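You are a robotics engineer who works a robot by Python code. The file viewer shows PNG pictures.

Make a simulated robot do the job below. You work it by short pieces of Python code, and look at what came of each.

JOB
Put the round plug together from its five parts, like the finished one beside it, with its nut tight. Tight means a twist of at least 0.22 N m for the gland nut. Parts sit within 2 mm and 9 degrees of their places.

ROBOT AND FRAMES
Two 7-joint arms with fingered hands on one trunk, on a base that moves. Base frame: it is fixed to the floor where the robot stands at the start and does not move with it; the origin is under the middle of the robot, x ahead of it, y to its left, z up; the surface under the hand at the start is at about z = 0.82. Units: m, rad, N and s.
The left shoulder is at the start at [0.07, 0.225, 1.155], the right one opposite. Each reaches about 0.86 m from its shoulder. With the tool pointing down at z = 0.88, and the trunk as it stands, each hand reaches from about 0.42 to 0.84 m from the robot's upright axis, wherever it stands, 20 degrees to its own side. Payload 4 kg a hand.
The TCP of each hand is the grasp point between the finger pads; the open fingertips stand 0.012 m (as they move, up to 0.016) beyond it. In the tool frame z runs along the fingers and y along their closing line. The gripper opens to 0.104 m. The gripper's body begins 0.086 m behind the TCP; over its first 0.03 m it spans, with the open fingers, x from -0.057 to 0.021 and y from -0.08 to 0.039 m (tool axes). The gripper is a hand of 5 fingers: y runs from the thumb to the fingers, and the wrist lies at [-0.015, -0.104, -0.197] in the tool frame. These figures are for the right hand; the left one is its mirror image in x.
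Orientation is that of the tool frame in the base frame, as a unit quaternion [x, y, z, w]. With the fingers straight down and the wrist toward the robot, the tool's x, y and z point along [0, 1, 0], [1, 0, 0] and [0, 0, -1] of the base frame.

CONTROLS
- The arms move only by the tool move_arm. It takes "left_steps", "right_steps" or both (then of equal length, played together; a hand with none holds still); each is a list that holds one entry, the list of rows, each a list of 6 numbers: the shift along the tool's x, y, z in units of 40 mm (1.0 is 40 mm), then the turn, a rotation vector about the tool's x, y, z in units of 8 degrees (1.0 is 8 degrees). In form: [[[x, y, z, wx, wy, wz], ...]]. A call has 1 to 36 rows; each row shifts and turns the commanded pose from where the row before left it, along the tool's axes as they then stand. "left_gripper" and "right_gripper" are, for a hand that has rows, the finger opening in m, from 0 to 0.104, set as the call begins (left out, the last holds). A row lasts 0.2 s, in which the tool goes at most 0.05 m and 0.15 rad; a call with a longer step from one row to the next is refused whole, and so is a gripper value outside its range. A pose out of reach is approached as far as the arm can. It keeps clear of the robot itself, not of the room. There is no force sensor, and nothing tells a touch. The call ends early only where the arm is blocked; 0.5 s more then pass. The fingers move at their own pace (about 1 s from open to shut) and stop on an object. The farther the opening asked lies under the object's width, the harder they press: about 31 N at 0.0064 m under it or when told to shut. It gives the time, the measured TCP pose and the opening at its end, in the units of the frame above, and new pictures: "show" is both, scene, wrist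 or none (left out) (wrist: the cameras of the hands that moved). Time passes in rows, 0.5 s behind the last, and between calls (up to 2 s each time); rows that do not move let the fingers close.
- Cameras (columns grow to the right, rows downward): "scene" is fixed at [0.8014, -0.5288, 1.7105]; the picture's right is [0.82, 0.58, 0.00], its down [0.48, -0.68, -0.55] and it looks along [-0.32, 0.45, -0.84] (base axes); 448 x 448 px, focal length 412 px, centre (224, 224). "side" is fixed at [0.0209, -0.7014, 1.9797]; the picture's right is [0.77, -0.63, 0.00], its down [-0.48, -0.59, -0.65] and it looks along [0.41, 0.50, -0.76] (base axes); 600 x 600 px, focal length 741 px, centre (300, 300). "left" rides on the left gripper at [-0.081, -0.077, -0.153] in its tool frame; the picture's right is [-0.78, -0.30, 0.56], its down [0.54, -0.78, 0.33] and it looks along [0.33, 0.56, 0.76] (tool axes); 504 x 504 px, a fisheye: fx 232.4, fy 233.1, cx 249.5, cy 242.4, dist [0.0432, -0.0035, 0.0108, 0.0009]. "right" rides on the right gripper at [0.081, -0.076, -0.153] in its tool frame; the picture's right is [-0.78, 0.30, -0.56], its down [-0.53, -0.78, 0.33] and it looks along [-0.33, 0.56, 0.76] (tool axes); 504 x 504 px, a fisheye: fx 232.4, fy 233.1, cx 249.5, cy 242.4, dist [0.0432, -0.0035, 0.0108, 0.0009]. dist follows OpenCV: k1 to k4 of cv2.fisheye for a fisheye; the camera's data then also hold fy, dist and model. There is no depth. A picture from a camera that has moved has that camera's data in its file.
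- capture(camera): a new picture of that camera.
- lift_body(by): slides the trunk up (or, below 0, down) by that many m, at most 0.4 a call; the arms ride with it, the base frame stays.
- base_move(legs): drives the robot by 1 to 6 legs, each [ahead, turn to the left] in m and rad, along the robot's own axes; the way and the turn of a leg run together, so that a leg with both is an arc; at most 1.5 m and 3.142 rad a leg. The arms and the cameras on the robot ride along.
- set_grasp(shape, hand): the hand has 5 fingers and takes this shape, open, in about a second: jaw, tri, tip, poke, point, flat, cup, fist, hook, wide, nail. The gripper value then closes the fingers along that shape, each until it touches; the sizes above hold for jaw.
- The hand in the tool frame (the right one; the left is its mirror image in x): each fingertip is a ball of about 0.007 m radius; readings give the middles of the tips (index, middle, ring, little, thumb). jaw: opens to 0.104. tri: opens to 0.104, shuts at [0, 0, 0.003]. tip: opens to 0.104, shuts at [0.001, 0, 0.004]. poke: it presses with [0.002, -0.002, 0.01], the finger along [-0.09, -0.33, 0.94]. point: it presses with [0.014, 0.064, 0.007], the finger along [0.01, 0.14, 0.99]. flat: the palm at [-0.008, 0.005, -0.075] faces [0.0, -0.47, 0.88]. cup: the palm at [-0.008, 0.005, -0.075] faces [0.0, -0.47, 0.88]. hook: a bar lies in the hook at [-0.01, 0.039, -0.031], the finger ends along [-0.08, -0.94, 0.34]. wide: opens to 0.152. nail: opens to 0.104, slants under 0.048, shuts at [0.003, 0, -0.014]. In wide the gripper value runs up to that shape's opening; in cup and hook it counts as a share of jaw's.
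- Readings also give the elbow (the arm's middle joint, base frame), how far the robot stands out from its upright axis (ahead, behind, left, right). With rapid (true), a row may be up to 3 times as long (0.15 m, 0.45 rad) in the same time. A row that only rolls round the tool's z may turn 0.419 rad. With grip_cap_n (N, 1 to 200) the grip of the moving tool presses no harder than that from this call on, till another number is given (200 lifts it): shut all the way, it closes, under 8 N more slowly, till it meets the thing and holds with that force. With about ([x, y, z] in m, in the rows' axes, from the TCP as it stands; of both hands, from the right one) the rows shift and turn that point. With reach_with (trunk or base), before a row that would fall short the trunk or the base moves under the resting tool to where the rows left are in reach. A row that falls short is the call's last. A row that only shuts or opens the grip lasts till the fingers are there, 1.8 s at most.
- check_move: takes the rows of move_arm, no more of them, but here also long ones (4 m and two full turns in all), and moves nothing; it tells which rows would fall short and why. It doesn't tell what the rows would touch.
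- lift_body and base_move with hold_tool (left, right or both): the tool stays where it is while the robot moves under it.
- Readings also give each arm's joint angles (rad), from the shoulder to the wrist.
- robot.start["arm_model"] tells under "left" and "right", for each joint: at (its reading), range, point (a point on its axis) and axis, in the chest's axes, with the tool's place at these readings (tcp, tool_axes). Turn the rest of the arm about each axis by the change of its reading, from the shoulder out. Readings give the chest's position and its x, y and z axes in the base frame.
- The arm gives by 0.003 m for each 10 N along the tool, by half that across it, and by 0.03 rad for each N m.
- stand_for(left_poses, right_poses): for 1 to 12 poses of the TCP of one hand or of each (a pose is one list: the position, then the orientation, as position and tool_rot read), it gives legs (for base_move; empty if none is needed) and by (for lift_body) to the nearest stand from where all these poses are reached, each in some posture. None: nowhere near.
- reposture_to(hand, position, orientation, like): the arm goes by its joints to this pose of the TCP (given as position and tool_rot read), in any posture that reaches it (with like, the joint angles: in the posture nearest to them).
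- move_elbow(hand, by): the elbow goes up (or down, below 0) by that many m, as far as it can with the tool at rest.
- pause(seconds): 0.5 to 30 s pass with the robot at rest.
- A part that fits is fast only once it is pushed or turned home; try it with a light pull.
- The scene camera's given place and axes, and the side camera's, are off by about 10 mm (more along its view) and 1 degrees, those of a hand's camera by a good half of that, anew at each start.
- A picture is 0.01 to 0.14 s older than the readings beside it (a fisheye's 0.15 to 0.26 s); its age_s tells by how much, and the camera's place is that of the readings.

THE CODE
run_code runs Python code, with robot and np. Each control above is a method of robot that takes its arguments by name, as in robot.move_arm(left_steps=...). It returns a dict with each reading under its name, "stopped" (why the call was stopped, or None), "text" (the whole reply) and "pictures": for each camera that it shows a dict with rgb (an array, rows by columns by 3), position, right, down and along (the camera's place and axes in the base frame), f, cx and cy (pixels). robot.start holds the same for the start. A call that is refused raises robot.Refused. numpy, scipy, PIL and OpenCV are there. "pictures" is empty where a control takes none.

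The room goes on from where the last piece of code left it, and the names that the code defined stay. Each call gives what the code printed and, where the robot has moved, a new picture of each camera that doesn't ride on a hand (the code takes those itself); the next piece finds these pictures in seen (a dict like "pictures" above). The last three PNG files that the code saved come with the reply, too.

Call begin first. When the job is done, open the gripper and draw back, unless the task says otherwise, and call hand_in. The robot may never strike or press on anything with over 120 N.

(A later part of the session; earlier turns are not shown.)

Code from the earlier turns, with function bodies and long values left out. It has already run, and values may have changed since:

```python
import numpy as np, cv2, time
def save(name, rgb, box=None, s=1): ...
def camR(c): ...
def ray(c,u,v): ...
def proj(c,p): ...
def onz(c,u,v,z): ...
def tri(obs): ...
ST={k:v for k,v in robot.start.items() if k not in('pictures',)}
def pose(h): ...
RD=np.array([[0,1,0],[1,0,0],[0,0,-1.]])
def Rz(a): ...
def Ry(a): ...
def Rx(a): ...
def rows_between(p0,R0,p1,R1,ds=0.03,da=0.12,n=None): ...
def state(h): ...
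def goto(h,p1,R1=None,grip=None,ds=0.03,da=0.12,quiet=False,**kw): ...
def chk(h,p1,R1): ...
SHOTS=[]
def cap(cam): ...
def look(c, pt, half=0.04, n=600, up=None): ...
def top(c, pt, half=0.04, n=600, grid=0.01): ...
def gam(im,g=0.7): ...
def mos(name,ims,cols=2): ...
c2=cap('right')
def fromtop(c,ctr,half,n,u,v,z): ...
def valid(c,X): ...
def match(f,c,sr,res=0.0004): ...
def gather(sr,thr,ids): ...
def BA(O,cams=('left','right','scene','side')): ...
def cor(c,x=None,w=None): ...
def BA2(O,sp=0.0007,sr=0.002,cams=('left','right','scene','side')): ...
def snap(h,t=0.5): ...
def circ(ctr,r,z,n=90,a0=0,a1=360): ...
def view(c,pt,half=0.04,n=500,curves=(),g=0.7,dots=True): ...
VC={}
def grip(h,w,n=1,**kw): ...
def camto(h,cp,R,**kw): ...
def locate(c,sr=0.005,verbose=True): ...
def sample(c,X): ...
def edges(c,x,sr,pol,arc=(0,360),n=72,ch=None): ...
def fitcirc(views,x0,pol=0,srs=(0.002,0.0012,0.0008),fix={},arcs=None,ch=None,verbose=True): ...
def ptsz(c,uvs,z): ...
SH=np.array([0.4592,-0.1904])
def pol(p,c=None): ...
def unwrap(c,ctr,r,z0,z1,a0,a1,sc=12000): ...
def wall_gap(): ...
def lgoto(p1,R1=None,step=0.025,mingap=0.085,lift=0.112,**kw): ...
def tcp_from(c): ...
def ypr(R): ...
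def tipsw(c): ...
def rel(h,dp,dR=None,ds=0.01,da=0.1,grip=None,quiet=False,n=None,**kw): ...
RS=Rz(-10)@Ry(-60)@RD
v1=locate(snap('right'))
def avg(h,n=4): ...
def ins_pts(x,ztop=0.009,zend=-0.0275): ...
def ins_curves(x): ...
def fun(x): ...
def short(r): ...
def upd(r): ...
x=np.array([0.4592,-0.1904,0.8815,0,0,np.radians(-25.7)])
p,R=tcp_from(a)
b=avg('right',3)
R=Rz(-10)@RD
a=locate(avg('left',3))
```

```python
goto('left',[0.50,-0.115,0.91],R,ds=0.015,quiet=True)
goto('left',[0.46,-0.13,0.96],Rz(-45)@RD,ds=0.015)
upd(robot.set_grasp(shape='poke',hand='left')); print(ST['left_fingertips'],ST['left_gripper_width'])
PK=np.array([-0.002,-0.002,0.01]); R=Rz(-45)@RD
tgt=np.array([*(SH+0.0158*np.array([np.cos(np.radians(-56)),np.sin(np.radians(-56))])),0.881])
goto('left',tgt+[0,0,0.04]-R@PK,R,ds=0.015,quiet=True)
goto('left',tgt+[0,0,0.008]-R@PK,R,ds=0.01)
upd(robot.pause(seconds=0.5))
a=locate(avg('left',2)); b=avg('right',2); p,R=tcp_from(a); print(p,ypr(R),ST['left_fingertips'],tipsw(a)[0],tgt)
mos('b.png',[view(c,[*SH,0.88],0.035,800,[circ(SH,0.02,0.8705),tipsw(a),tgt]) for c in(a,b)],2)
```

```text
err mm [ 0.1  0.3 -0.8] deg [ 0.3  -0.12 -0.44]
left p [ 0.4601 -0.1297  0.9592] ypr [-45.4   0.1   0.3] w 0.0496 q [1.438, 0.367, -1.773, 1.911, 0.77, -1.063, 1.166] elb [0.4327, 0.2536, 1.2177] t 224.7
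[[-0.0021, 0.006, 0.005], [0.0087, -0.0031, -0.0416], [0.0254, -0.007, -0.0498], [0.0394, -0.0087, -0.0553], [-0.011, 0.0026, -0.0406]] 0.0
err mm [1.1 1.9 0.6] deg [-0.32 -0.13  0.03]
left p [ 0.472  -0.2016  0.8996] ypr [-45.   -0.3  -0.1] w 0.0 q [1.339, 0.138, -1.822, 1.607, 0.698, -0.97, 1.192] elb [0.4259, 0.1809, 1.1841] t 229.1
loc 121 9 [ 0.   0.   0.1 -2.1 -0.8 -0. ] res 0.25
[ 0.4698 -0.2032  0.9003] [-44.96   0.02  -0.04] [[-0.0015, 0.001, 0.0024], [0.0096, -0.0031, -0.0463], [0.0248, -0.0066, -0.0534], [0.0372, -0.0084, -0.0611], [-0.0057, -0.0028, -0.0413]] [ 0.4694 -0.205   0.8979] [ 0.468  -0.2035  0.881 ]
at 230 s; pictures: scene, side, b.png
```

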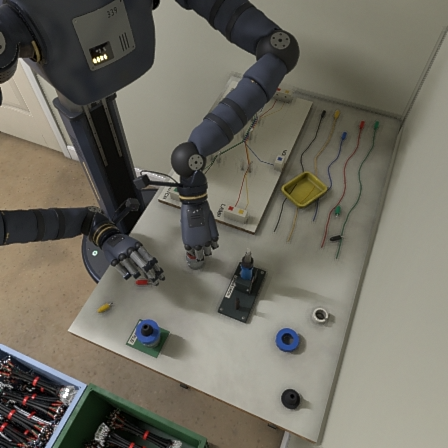

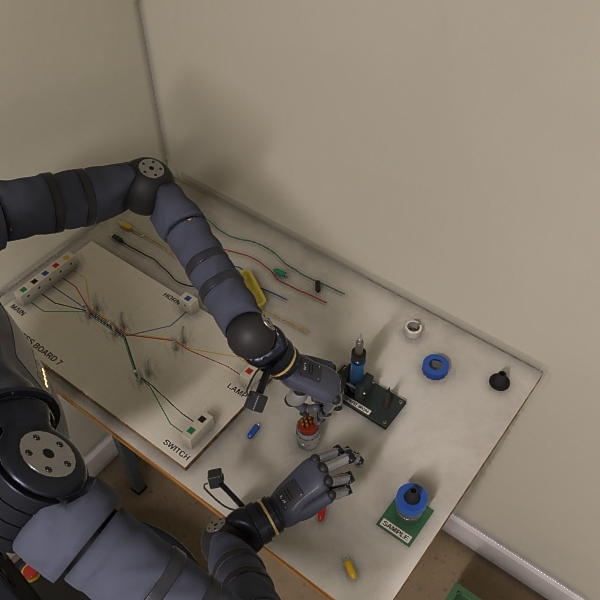

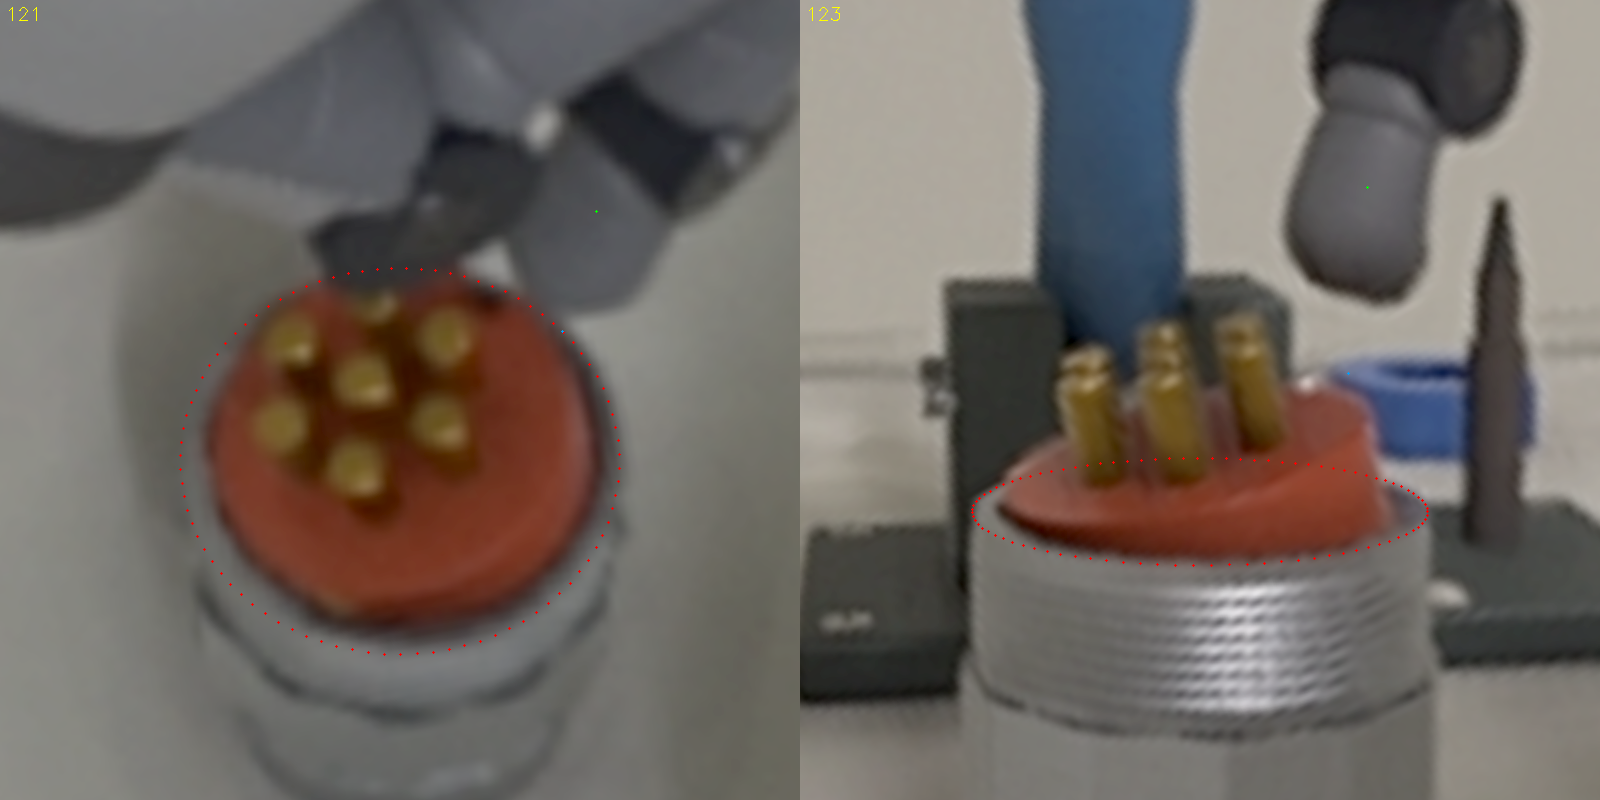

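```python
rel('left',[-0.0008,0.0012,-0.0065],ds=0.002,quiet=True); ims=[]
for k in range(3):
    b=snap('right'); ims.append(view(b,[*SH,0.878],0.03,500,[circ(SH,0.02,0.8705)])); print(ST['left_position'],ST['left_fingertips'][0])
    if k<2: rel('left',[0,0,-0.0012],quiet=True)
mos('b.png',ims,3)
```

```text
[0.4694, -0.2003, 0.8929] [-0.0015, 0.001, 0.0024]
[0.4698, -0.2012, 0.8918] [-0.0015, 0.001, 0.0024]
[0.4701, -0.2003, 0.8915] [-0.0015, 0.001, 0.0024]
at 233 s; pictures: scene, side, b.png
```

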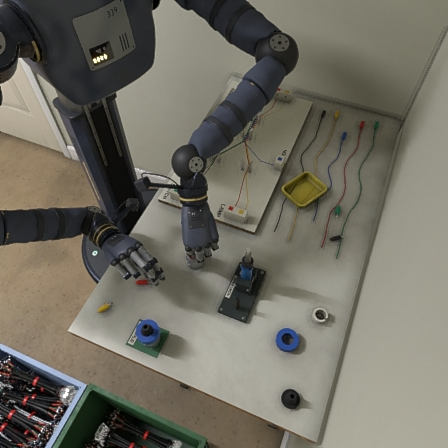

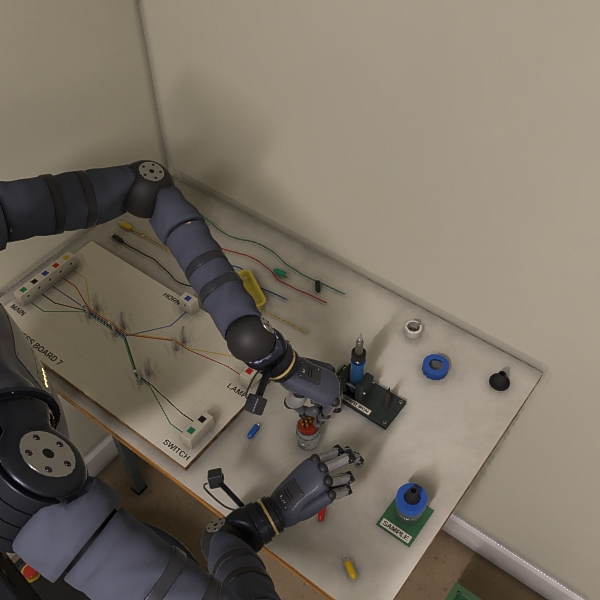

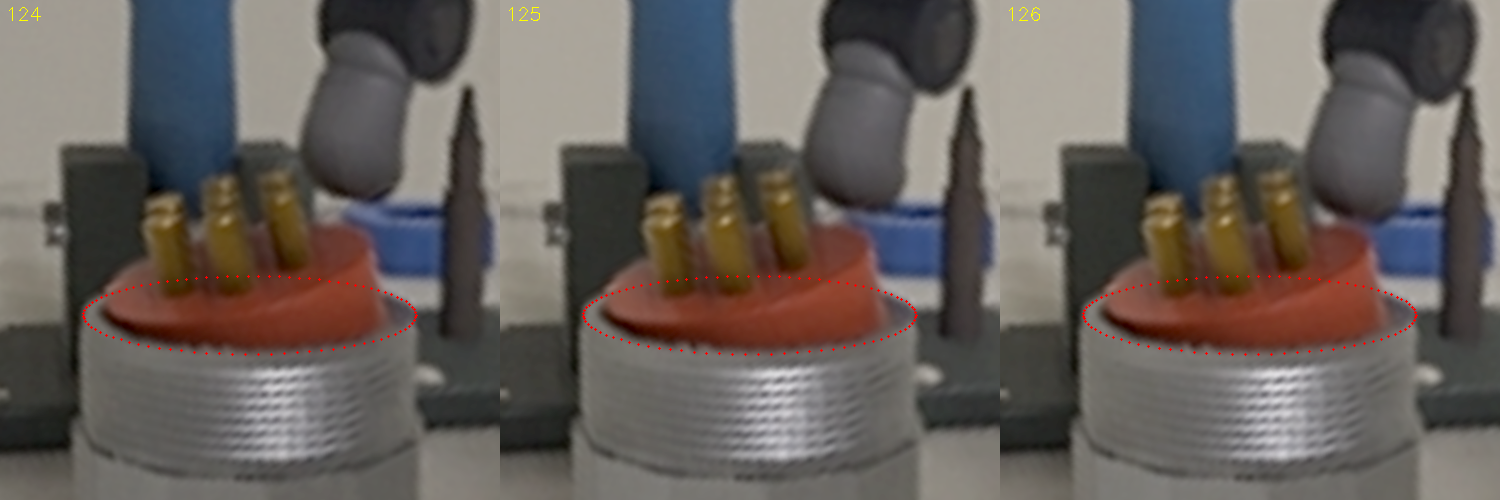

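```python
rel('left',[-0.0005,0.001,0],quiet=True); ims=[]
for k in range(3):
    rel('left',[0,0,-0.0012],quiet=True)
    b=snap('right'); ims.append(view(b,[*SH,0.878],0.03,500,[circ(SH,0.02,0.8705)])); print(ST['left_position'],ST['left_fingertips'][0])
mos('b.png',ims,3)
```

```text
[0.4681, -0.1993, 0.8907] [-0.0027, 0.0005, 0.0028]
[0.4683, -0.2, 0.8894] [-0.0024, 0.0, 0.0033]
[0.4691, -0.2, 0.8877] [-0.0028, -0.0003, 0.0028]
at 237 s; pictures: scene, side, b.png
```

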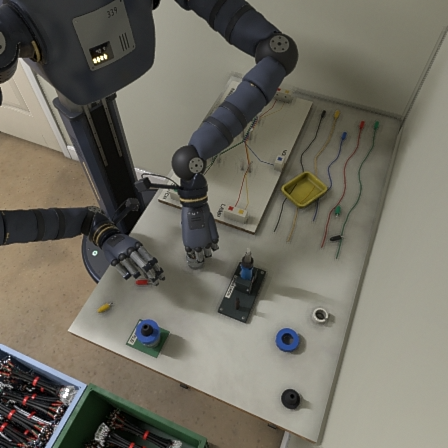

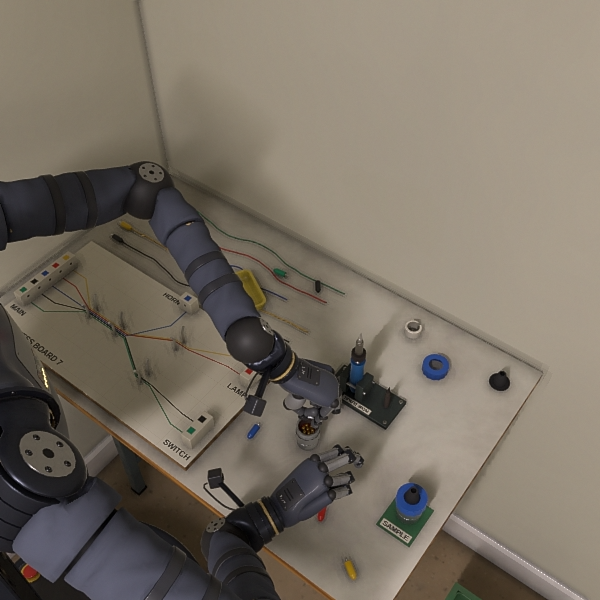

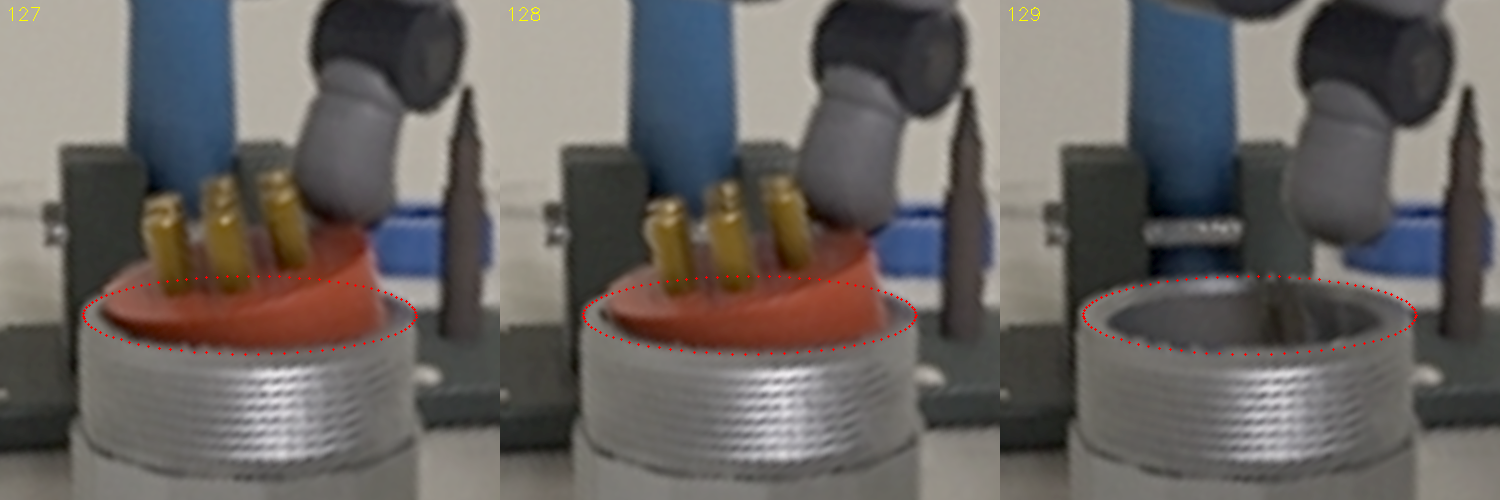

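```python
rel('left',[0,0,0.03],ds=0.01,quiet=True)
goto('left',[0.47,-0.13,0.92],Rz(-20)@RD,quiet=True)
a1=locate(snap('left'))
goto('left',[0.50,-0.10,0.885],Rz(-20)@RD,quiet=True); a2=locate(snap('left'))
goto('left',[0.46,-0.11,0.885],Rz(25)@RD,quiet=True); a3=locate(snap('left'))
mos('b.png',[view(c,[*SH,0.865],0.028,520,[circ(SH,0.02,0.8712)]) for c in(a1,a2,a3)],3)
```

```text
loc 130 9 [-0.4 -0.1  1.1 -0.  -0.7  0.5] res 0.2
loc 131 10 [-0.5 -0.4  0.7 -1.3 -0.6  0.4] res 0.12
loc 132 11 [ 0.3 -0.1  0.6 -0.1 -0.6 -1.5] res 0.2
at 243 s; pictures: scene, side, b.png
```

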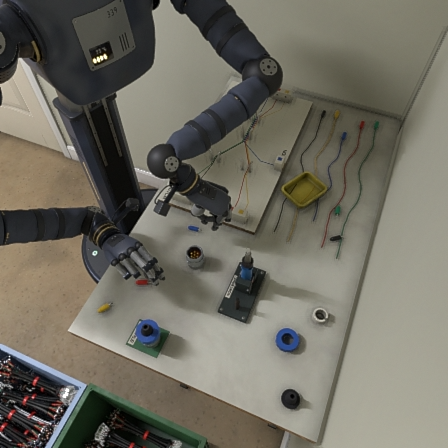

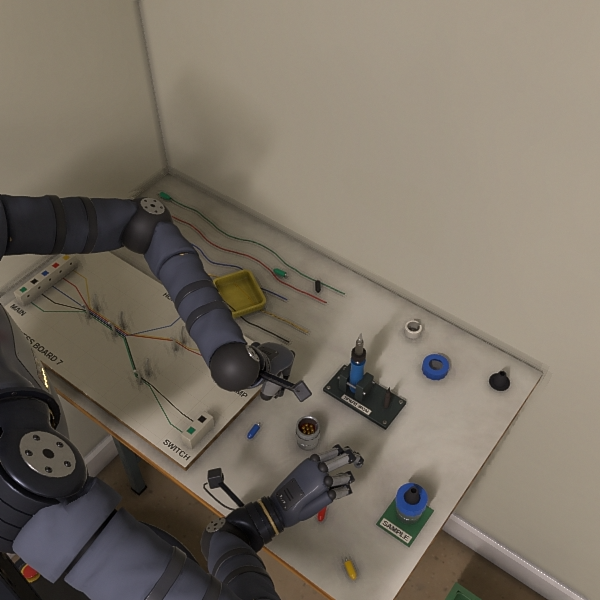

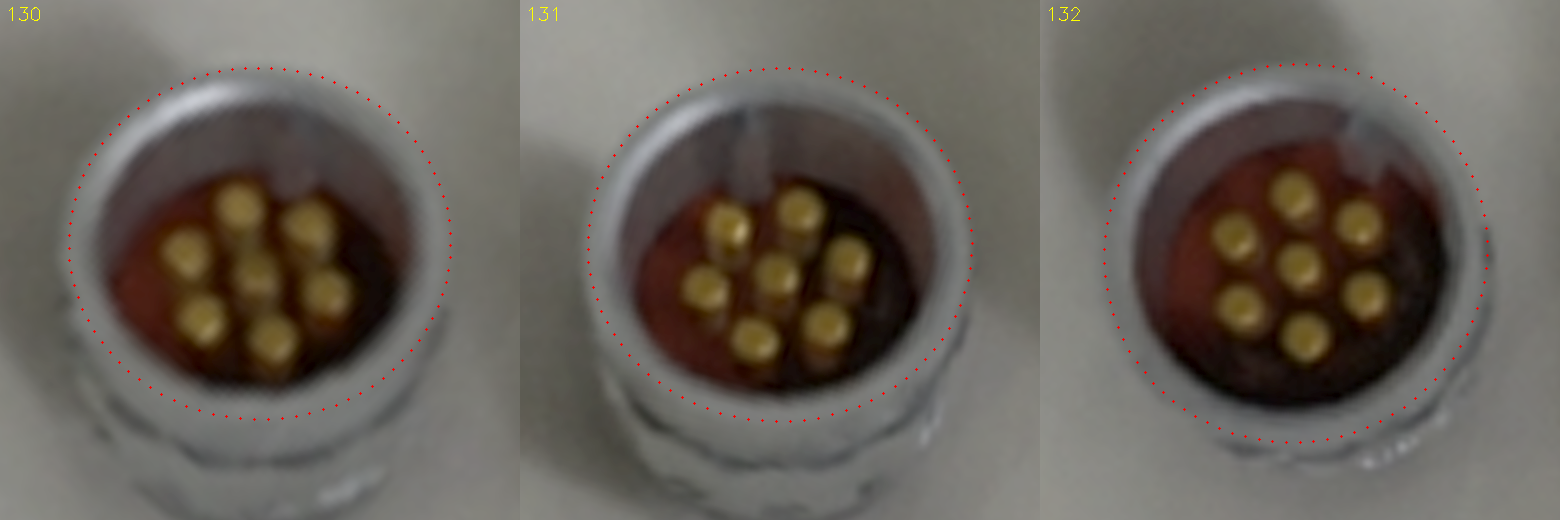

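```python
print(tri([(VC[130],257,274),(VC[131],777-520,274),(VC[132],1300-1040,266)]))
inn=fitcirc((a1,a2,a3),[*SH,0.871,0.0167],pol=1)
dsk=fitcirc((a1,a2,a3),[*inn[:2],0.853,0.0165],pol=1,arcs=[(-70,50),(-100,10),(-60,90)],fix={3:0.0165},srs=(0.002,0.001))
goto('left',[0.44,-0.02,1.0],Rz(-10)@RD,quiet=True)
goto('right',[0.43,-0.32,1.03],RS,quiet=True)
goto('right',[0.48,-0.33,1.06],RD)
goto('left',[0.40,0.03,1.08],Rz(0)@RD); print(wall_gap())
```

```text
(array([ 0.4592, -0.1901,  0.8612]), [[-0.4, -0.7], [0.3, 0.5], [0.3, 0.1]])
circle mm [ 459.07 -189.89  870.08   16.73] res [0.1, 0.09, 0.09]
circle mm [ 459.22 -189.75  852.89   16.5 ] res [0.2, 0.1, 0.1]
err mm [ 0.6 -0.9  0.3] deg [-0.24  0.08 -0.32]
right p [ 0.4806 -0.3309  1.0603] ypr [-0.3  0.1 -0.2] w 0.0314 q [1.689, 1.119, -1.717, 2.065, 1.098, -1.079, 0.915] elb [0.1382, -0.5456, 1.2763] t 248.4
err mm [-1.4 -0.6  0.4] deg [-0.16 -0.16  0.24]
left p [0.3986 0.0294 1.0804] ypr [ 0.2 -0.2 -0.2] w 0.0 q [1.641, 0.611, -1.585, 2.471, 1.033, -1.819, 1.967] elb [0.4145, 0.3342, 1.2855] t 249.7
0.1973762
at 250 s; pictures: scene, side
```

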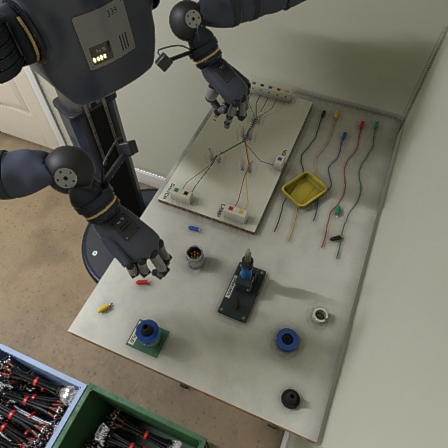

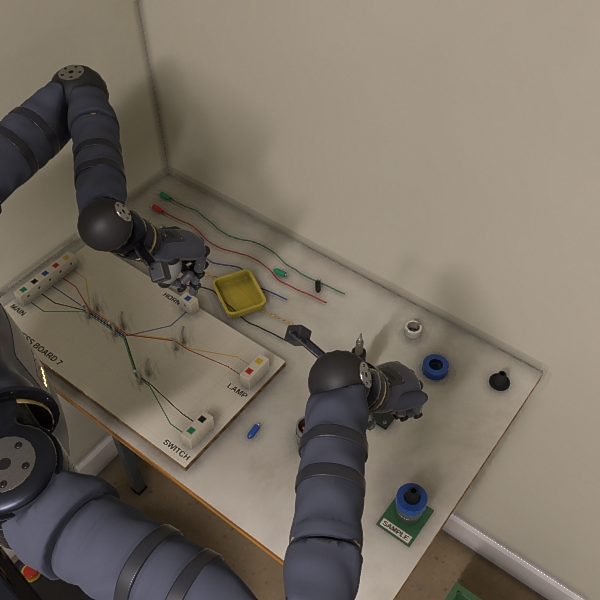

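```python
SH=np.array([0.4591,-0.1900])
goto('right',[0.46,-0.38,1.13],Rz(10)@RD,quiet=True)
goto('left',[0.42,0.0,1.10],RD,quiet=True)
r=upd(robot.base_move(legs=[[0,0.172],[0.07,0]])); print(ST['robot x, y, heading'],wall_gap()); state('left'); state('right')
r=upd(robot.lift_body(by=-0.05)); state('right')
RING=np.array([0.778,-0.14,0.83])
print(chk('right',[0.778,-0.14,0.84],Rz(45)@RD))
```

```text
[0.0698, -0.001, 0.003] 0.15868190000000004
left p [0.486  0.0727 1.0983] ypr [ 9.9  0.6 -0.4] w 0.0 q [1.719, 0.538, -1.585, 2.34, 1.112, -1.765, 1.929] elb [0.4307, 0.3771, 1.3089] t 253.8
right p [ 0.5915 -0.2973  1.1283] ypr [20.1  0.5  0.3] w 0.0314 q [1.752, 1.274, -1.583, 1.991, 1.442, -1.101, 0.417] elb [0.2526, -0.5348, 1.2858] t 253.8
right p [ 0.5882 -0.2963  1.0806] ypr [20.2  0.1  0.2] w 0.0314 q [1.747, 1.274, -1.576, 1.991, 1.438, -1.101, 0.419] elb [0.2549, -0.5325, 1.2358] t 255.1
every row is in reach
right fingertips at the last pose, as now bent (base frame): [[0.787, -0.119, 0.834], [0.8, -0.131, 0.834], [0.791, -0.163, 0.893], [0.799, -0.172, 0.899], [0.762, -0.157, 0.835]]
at 255 s; pictures: scene, side
```

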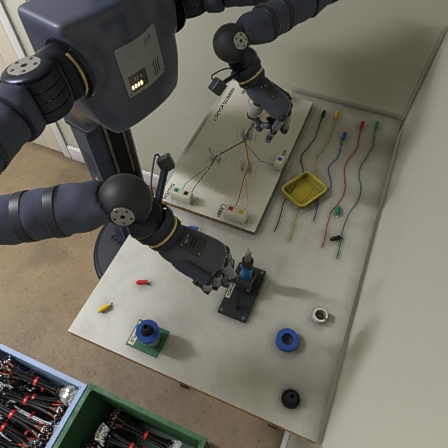

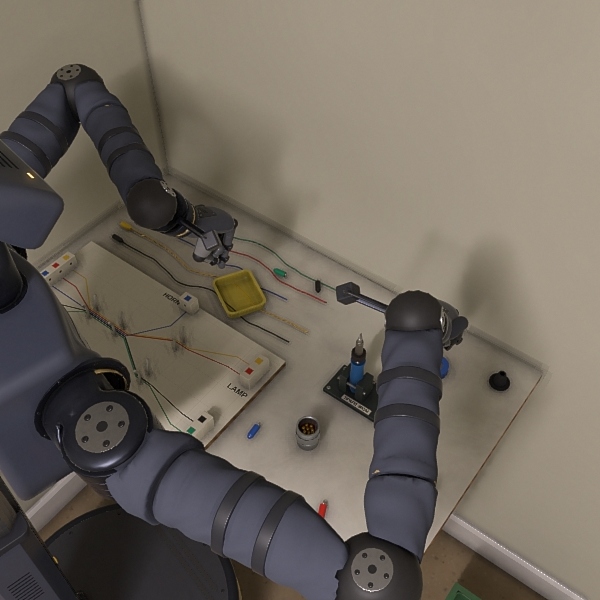

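```python
IRON=tri([(cor(c2),587/2,64/2),(cor(v1),288/2,270/2),(cor(SHOTS[60]),303/2,261/2),(cor(SHOTS[18]),270+364/4,290+175/4)]); print(IRON); IRON=IRON[0]
def segd(p,a,b):
    t=np.clip((p-a)@(b-a)/((b-a)@(b-a)),0,1); return np.linalg.norm(p-a-t*(b-a))
def clear(h,p=None,R=None):
    if p is None: p,R=pose(h)
    m=np.array([1,1,1]) if h=='right' else np.array([-1,1,1])
    w=p+R@(np.array([-.015,-.104,-.197])*m); cam=p+R@(np.array([.081,-.076,-.153])*m); kn=p+R@(np.array([-.015,0.02,-.07])*m)
    zs=[np.array([*IRON[:2],z]) for z in np.arange(0.83,IRON[2],0.01)]+[IRON]
    box=np.array([[x,y,z] for x in(-.058,.024) for y in(-.05,.06) for z in(-.09,0)])*m@R.T+p
    wall=min(0.897-0.229*(q[1]+0.362)-q[0] for q in np.r_[box,[cam+[.025,0,0]]])
    return dict(fore=round(min(segd(z,np.array(ST[h+'_elbow']),w) for z in zs)-0.05,3),hand=round(min(segd(z,w,kn) for z in zs)-0.055,3),cam=round(min(segd(z,cam,w) for z in zs)-0.035,3),wall=round(float(wall),3))
F=[]
for p,yaw in (([0.74,-0.27,0.98],10),([0.77,-0.22,0.90],20),([0.785,-0.25,0.885],-25),([0.79,-0.33,0.90],-20),([0.78,-0.40,0.89],0),([0.80,-0.44,0.88],-25)):
    R=Rz(yaw)@RD; print({k:float(v) for k,v in clear('right',np.array(p),R).items()})
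    r=goto('right',p,R,quiet=True); F.append(locate(snap('right')))
    if r['stopped']: break
state('right')
NUT=np.array([0.748,-0.232,0.835]);BOOT=np.array([0.812,-0.33,0.835])
mos('a.png',[view(c,RING,0.035,500) for c in F],3)
mos('b.png',[view(c,NUT,0.04,500) for c in F],3)
mos('c.png',[view(c,BOOT,0.04,500) for c in F],3)
```

```text
(array([ 0.594 , -0.1687,  0.9952]), [[1.2, 0.2], [0.5, 0.4], [-0.8, 0.3], [-0.6, -0.4]])
{'fore': 0.181, 'hand': 0.145, 'cam': 0.118, 'wall': 0.073}
few features 2
{'fore': 0.116, 'hand': 0.105, 'cam': 0.061, 'wall': 0.026}
few features 2
{'fore': 0.083, 'hand': 0.08, 'cam': 0.099, 'wall': 0.023}
few features 0
{'fore': 0.144, 'hand': 0.141, 'cam': 0.138, 'wall': 0.035}
few features 0
{'fore': 0.221, 'hand': 0.22, 'cam': 0.157, 'wall': 0.06}
few features 0
{'fore': 0.22, 'hand': 0.22, 'cam': 0.206, 'wall': 0.051}
few features 0
right p [ 0.8018 -0.4411  0.8792] ypr [-24.7  -0.    0.3] w 0.0314 q [1.337, 0.698, -1.599, 0.801, 1.121, -0.792, 0.768] elb [0.3992, -0.4231, 1.1523] t 266.8
at 267 s; pictures: scene, side, a.png, b.png, c.png
```

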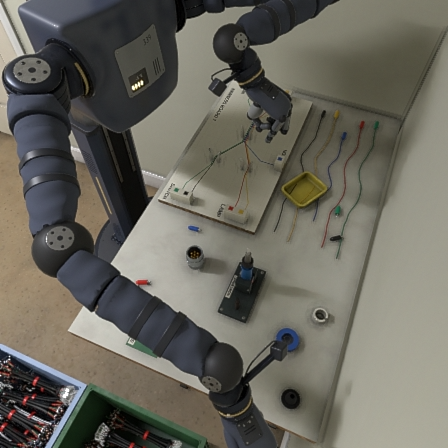

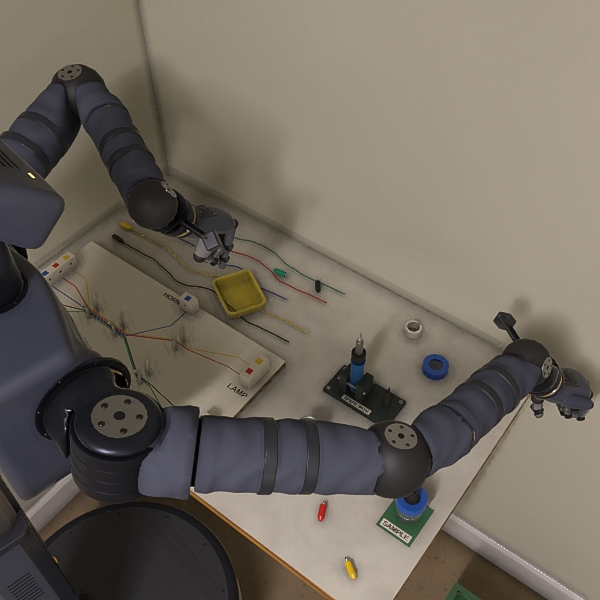

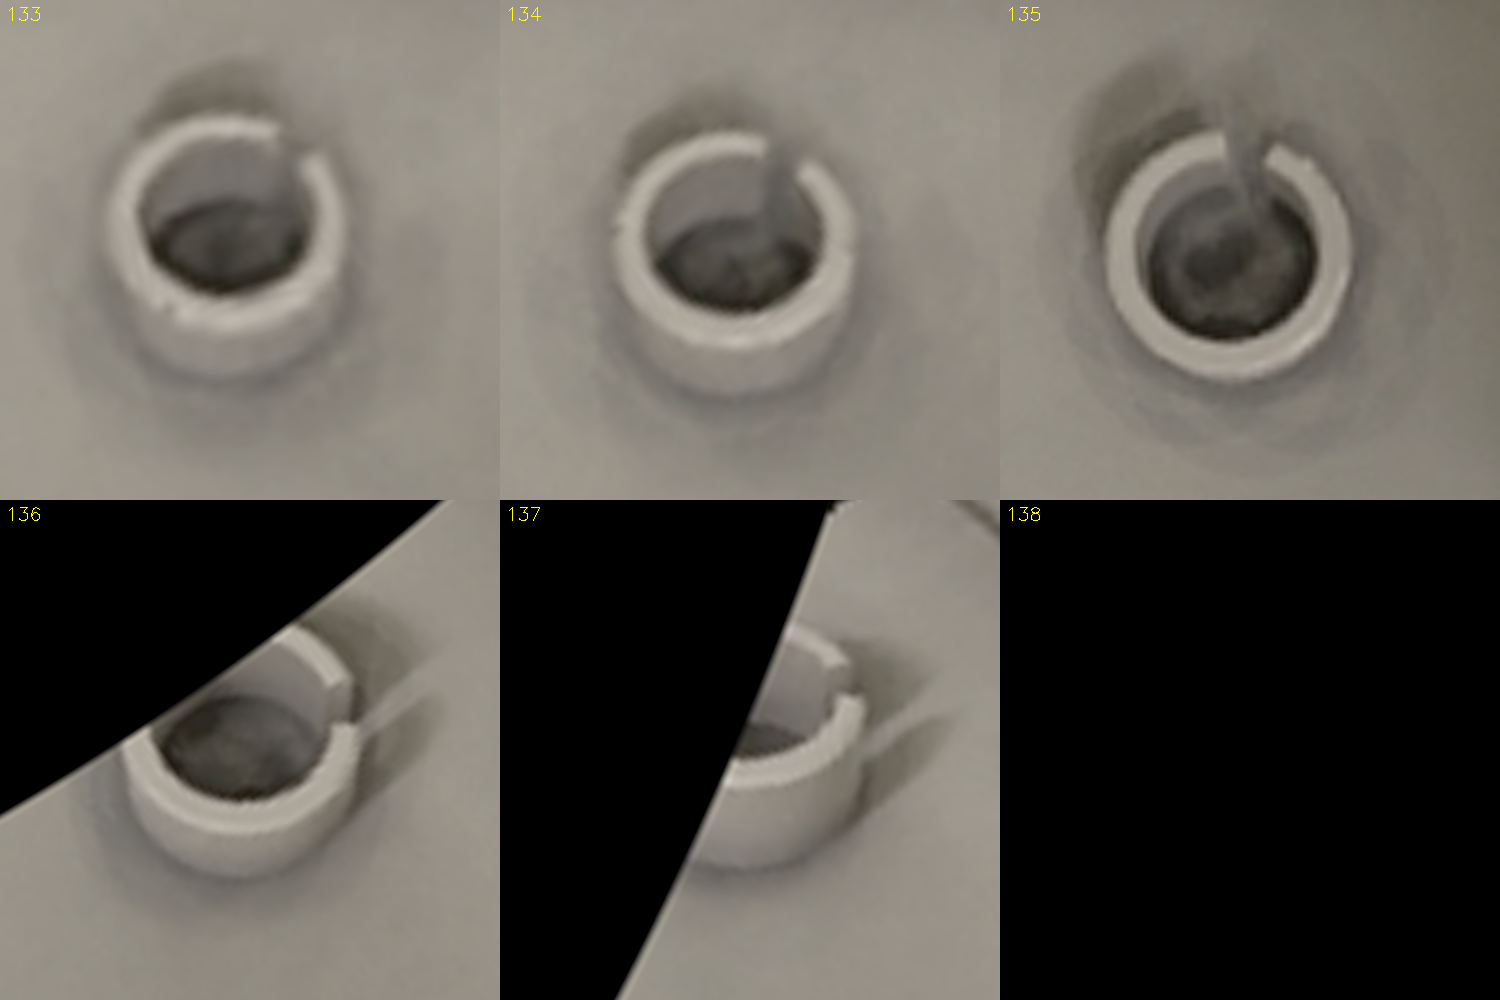

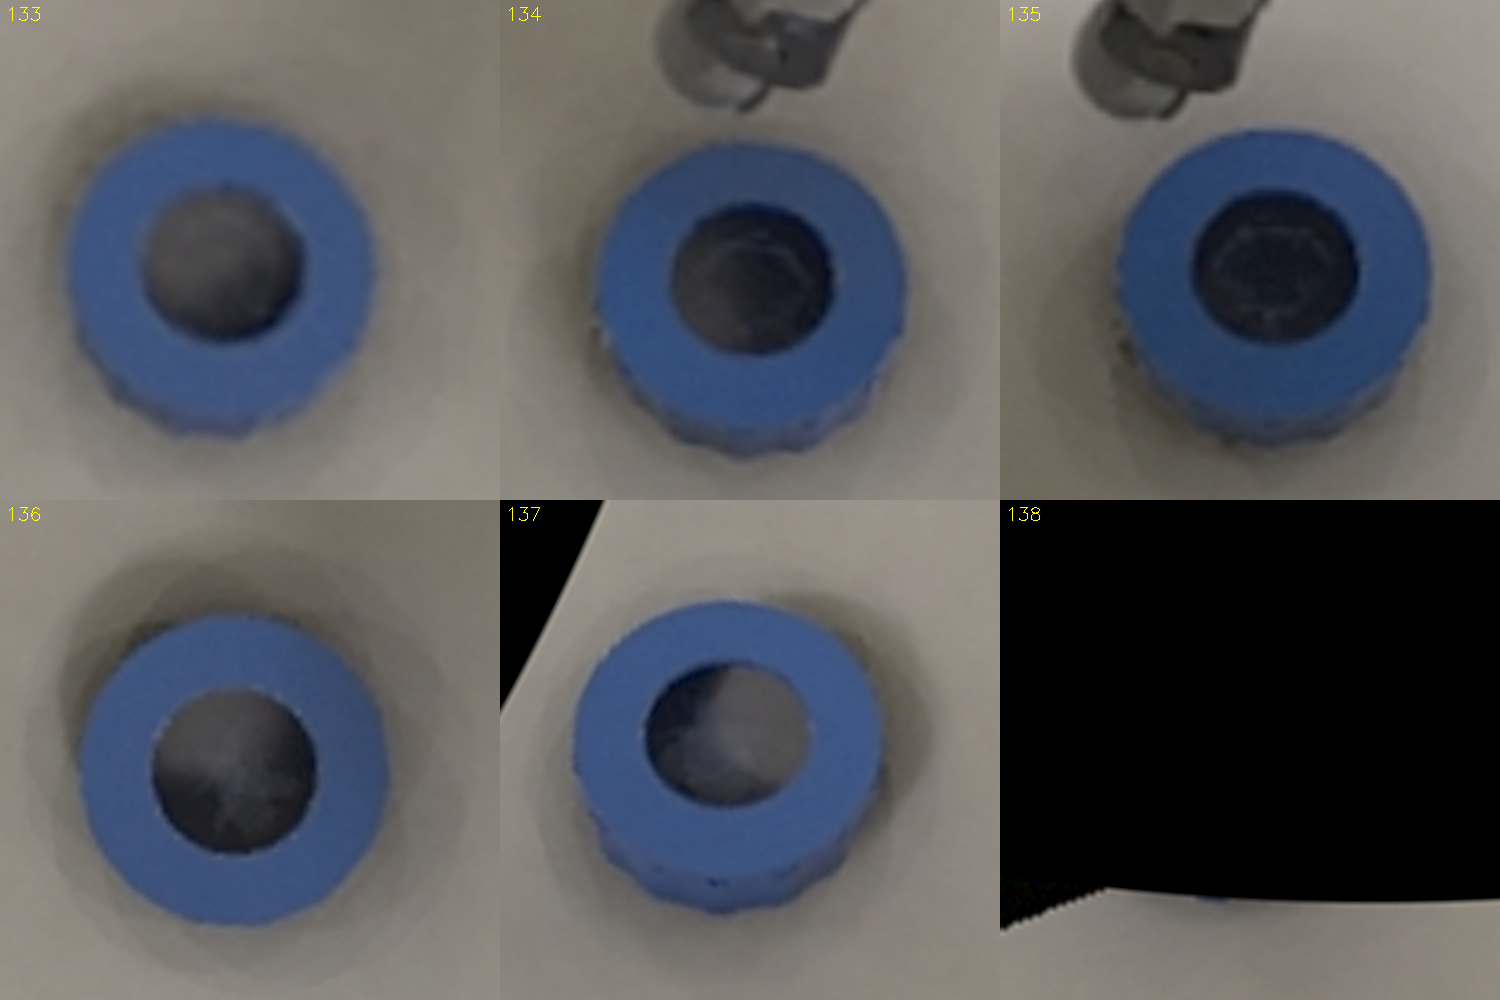

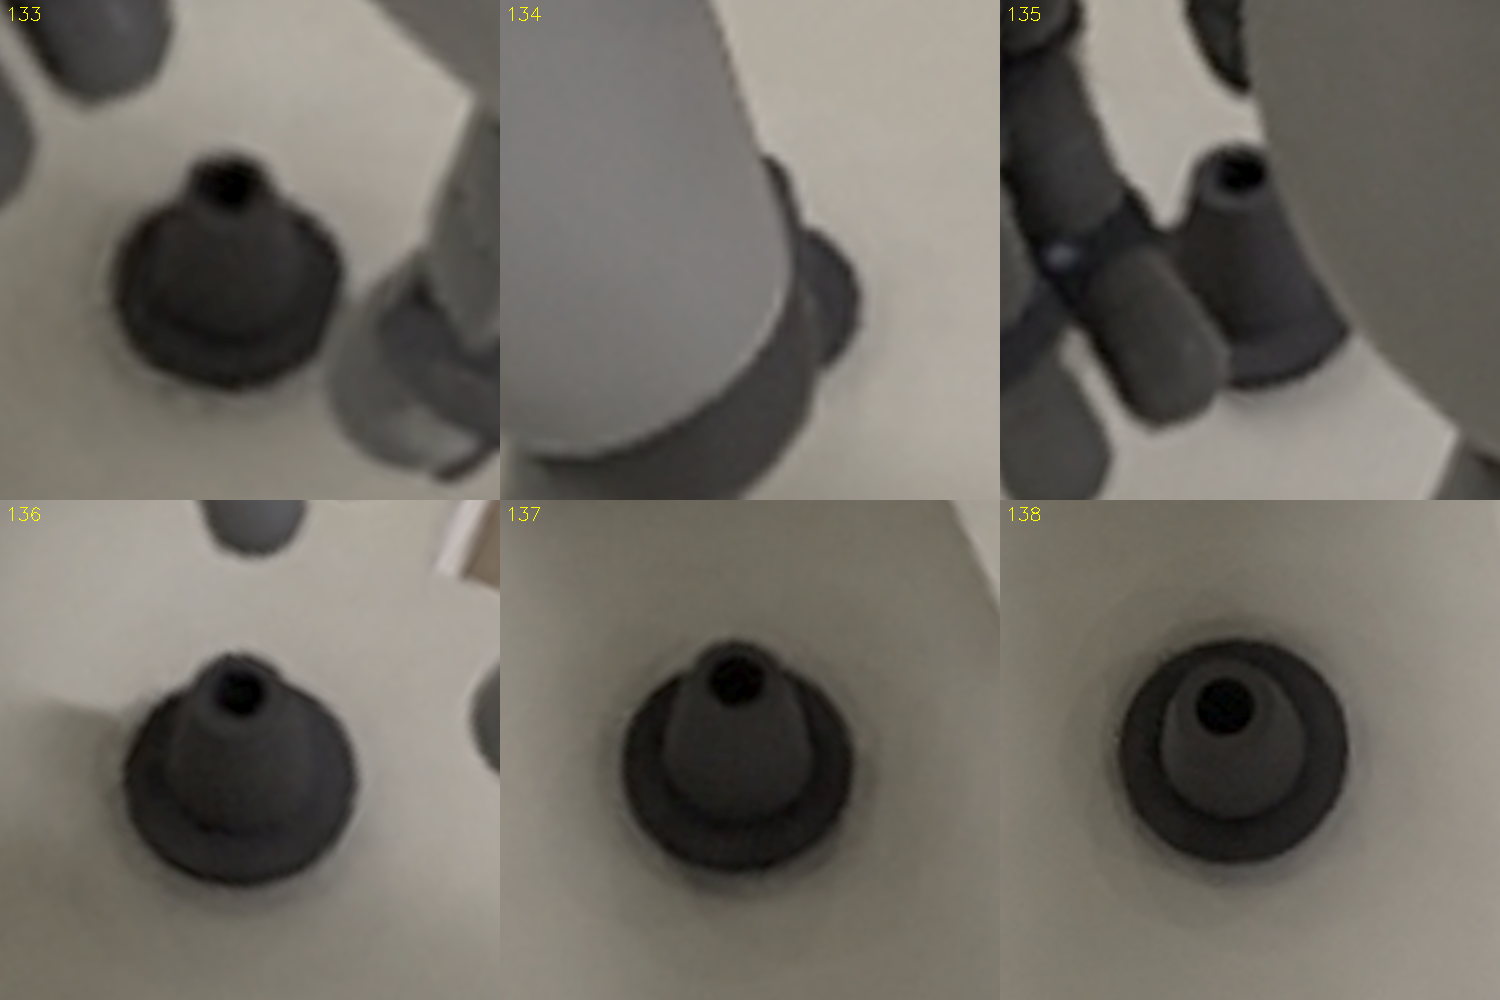

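```python
def t3(pt,half,obs):
    o=[]
    for c,u,v in obs:
        _,vc=look(cor(c),pt,half,500); o.append((vc,u%500,v%500))
    return tri(o)
p,e=t3(RING,.035,[(F[0],227,222),(F[1],735,238),(F[2],1229,256),(F[3],241,726)]); print('ring',p,e)
ri=fitcirc(F[:3],[*p,0.0125],pol=1); 
sl,e=t3(RING,.035,[(F[0],295,146),(F[1],785,157),(F[2],1247,150),(F[3],343,706)]); print(pol(sl,ri),e)
p,e=t3(NUT,.04,[(F[0],222,264),(F[1],752,278),(F[2],1276,267),(F[3],234,771),(F[4],728,734)]); print('nut',p,e)
ni=fitcirc(F[:5],[*p,0.013],ch=(-1,0,1))
no=fitcirc(F[:5],[*ni[:3],0.0245],ch=(1,0,-1),fix={2:ni[2]})
p,e=t3(BOOT,.04,[(F[0],231,186),(F[2],1240,174),(F[3],240,692),(F[4],736,681),(F[5],1225,705)]); print('boot tip',p,e)
bo=fitcirc([F[0]]+F[3:],[*p[:2],0.824,0.0195],pol=1)
BT=p
mos('a.png',[view(F[1],[*ri[:2],.83],0.03,500,[circ(ri,ri[3],ri[2]),circ(ri,.0163,ri[2]),circ(ri,.0163,.8195)]),view(F[2],[*ri[:2],.83],0.03,500,[circ(ri,ri[3],ri[2]),circ(ri,.0163,ri[2])]),view(F[4],[*ni[:2],.83],0.035,500,[circ(ni,ni[3],ni[2]),circ(no,no[3],no[2]),circ(no,no[3],.8195)]),view(F[2],[*bo[:2],.835],0.035,500,[circ(bo,bo[3],bo[2])],g=.5),view(F[3],[*bo[:2],.835],0.035,500,[circ(bo,bo[3],bo[2])],g=.5),view(v1,[*bo[:2],.835],0.04,500,[circ(bo,bo[3],bo[2])],g=.5)],3)
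```

```text
ring [ 0.7771 -0.1376  0.8349] [[4.2, 9.7], [-4.1, -4.2], [1.8, -5.4], [-3.3, -4.1]]
circle mm [ 777.   -137.15  837.71   12.56] res [0.1, 0.69, 0.08]
r 14.8 ang -11.9 z 0.8356 [[0.9, 9.9], [-4.0, -6.6], [2.8, -3.5], [-1.0, -2.0]]
nut [ 0.7445 -0.2286  0.8362] [[7.1, 3.2], [-5.8, -3.9], [-4.6, -1.1], [-5.6, 0.1], [-7.1, 3.4]]
circle mm [ 744.47 -228.52  836.55   13.13] res [0.35, 0.14, 0.1, 0.22, 0.41]
circle mm [ 744.13 -228.63  836.55   24.67] res [0.27, 0.3, 0.08, 0.34, 0.37]
boot tip [ 0.8132 -0.3277  0.8539] [[1.9, -4.2], [-2.8, -3.3], [-5.8, 3.3], [-2.4, 3.2], [3.3, 6.0]]
circle mm [ 814.28 -327.24  826.     19.61] res [0.16, 0.41, 0.28, 0.15]
at 267 s; pictures: a.png
```

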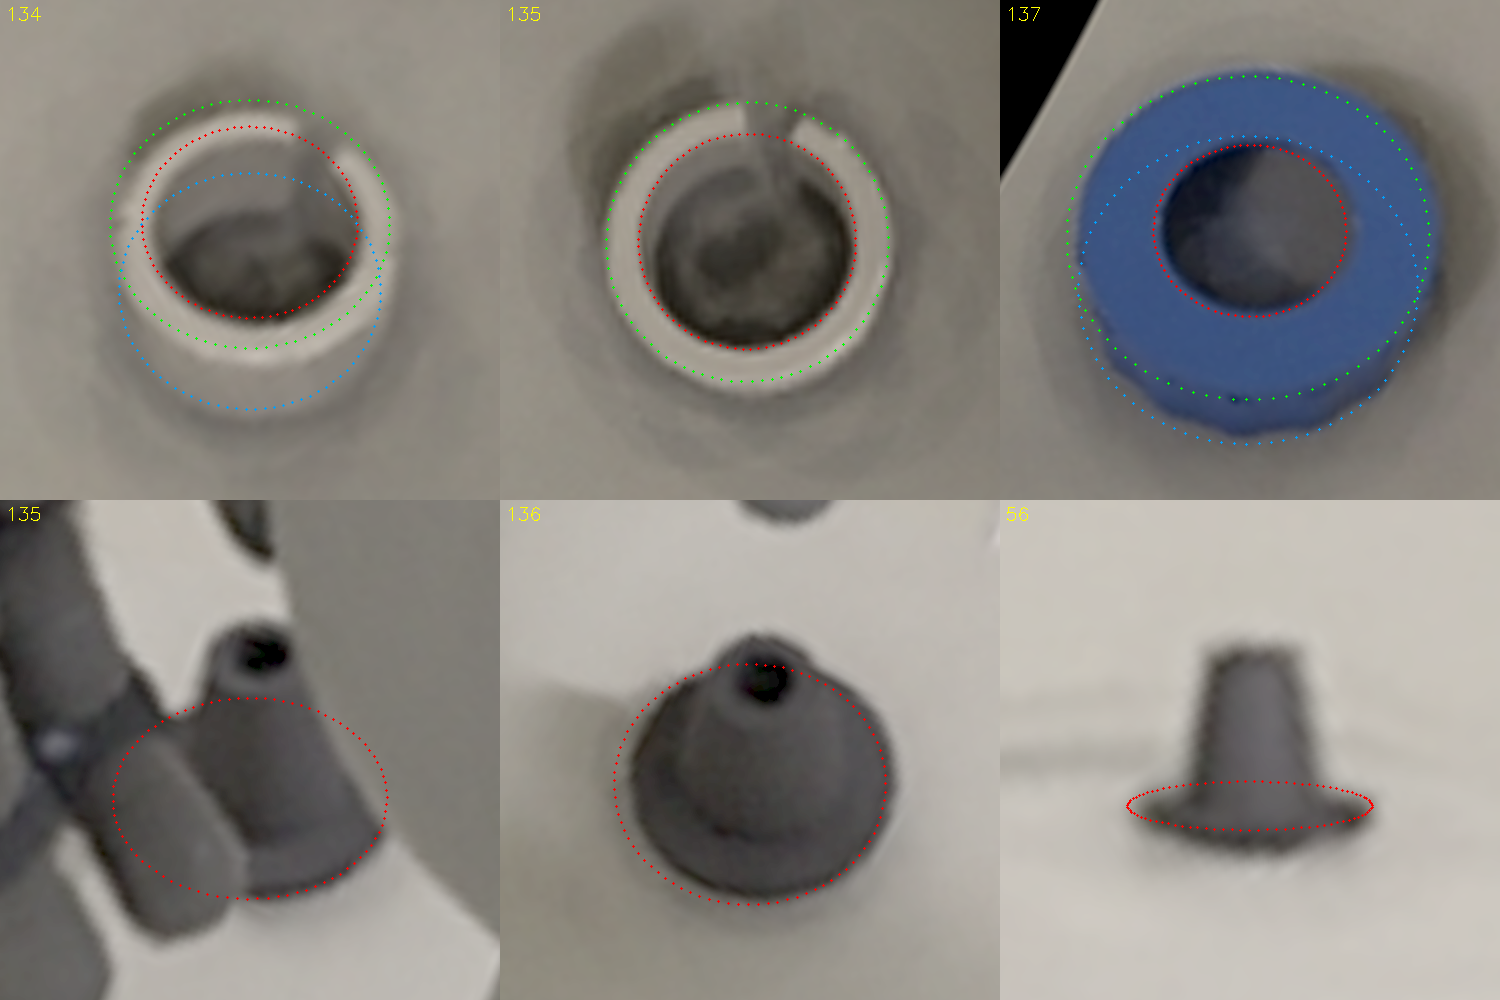

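```python
RG=np.array([0.777,-0.1374]); R=Rz(45)@RD
goto('right',[0.77,-0.36,0.92],Rz(0)@RD,quiet=True)
goto('right',[0.755,-0.22,0.92],Rz(35)@RD,quiet=True); print(clear('right'))
print(clear('right',np.array([*RG,0.837]),R))
goto('right',[0.772,-0.14,0.90],R,grip=0.045,quiet=True); print(clear('right'))
goto('right',[*RG,0.865],R,ds=0.012); print(clear('right'))
a=locate(snap('right')); p,Rr=tcp_from(a); print(p,ypr(Rr),ST['right_fingertips'])
save('a.png',a['rgb'],None,2)
mos('b.png',[view(a,[*RG,0.845],0.05,800,[circ(RG,0.0163,0.8365),tipsw(a)])],1)
```

```text
{'fore': np.float64(0.143), 'hand': np.float64(0.116), 'cam': np.float64(0.064), 'wall': 0.031}
{'fore': np.float64(0.075), 'hand': np.float64(0.082), 'cam': np.float64(0.045), 'wall': -0.015}
{'fore': np.float64(0.102), 'hand': np.float64(0.104), 'cam': np.float64(0.06), 'wall': -0.01}
err mm [ 1.2  0.5 -1. ] deg [ 0.09  0.21 -0.18]
right p [ 0.7782 -0.1369  0.864 ] ypr [44.8  0.1  0.2] w 0.0446 q [1.271, 0.422, -1.475, 0.894, 1.641, -0.773, -0.44] elb [0.4356, -0.3459, 1.124] t 272.9
{'fore': np.float64(0.078), 'hand': np.float64(0.092), 'cam': np.float64(0.05), 'wall': -0.017}
loc 139 4 [-0.3  0.4  0.1  1.   0.4  0.3] res 0.26
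[ 0.7766 -0.1361  0.8658] [44.99  0.03  0.08] [[0.0084, 0.0297, 0.0034], [-0.0097, 0.0286, 0.0043], [-0.0256, -0.0071, -0.0551], [-0.0364, -0.008, -0.0613], [-0.0004, -0.0302, 0.003]]
at 273 s; pictures: scene, side, a.png, b.png
```

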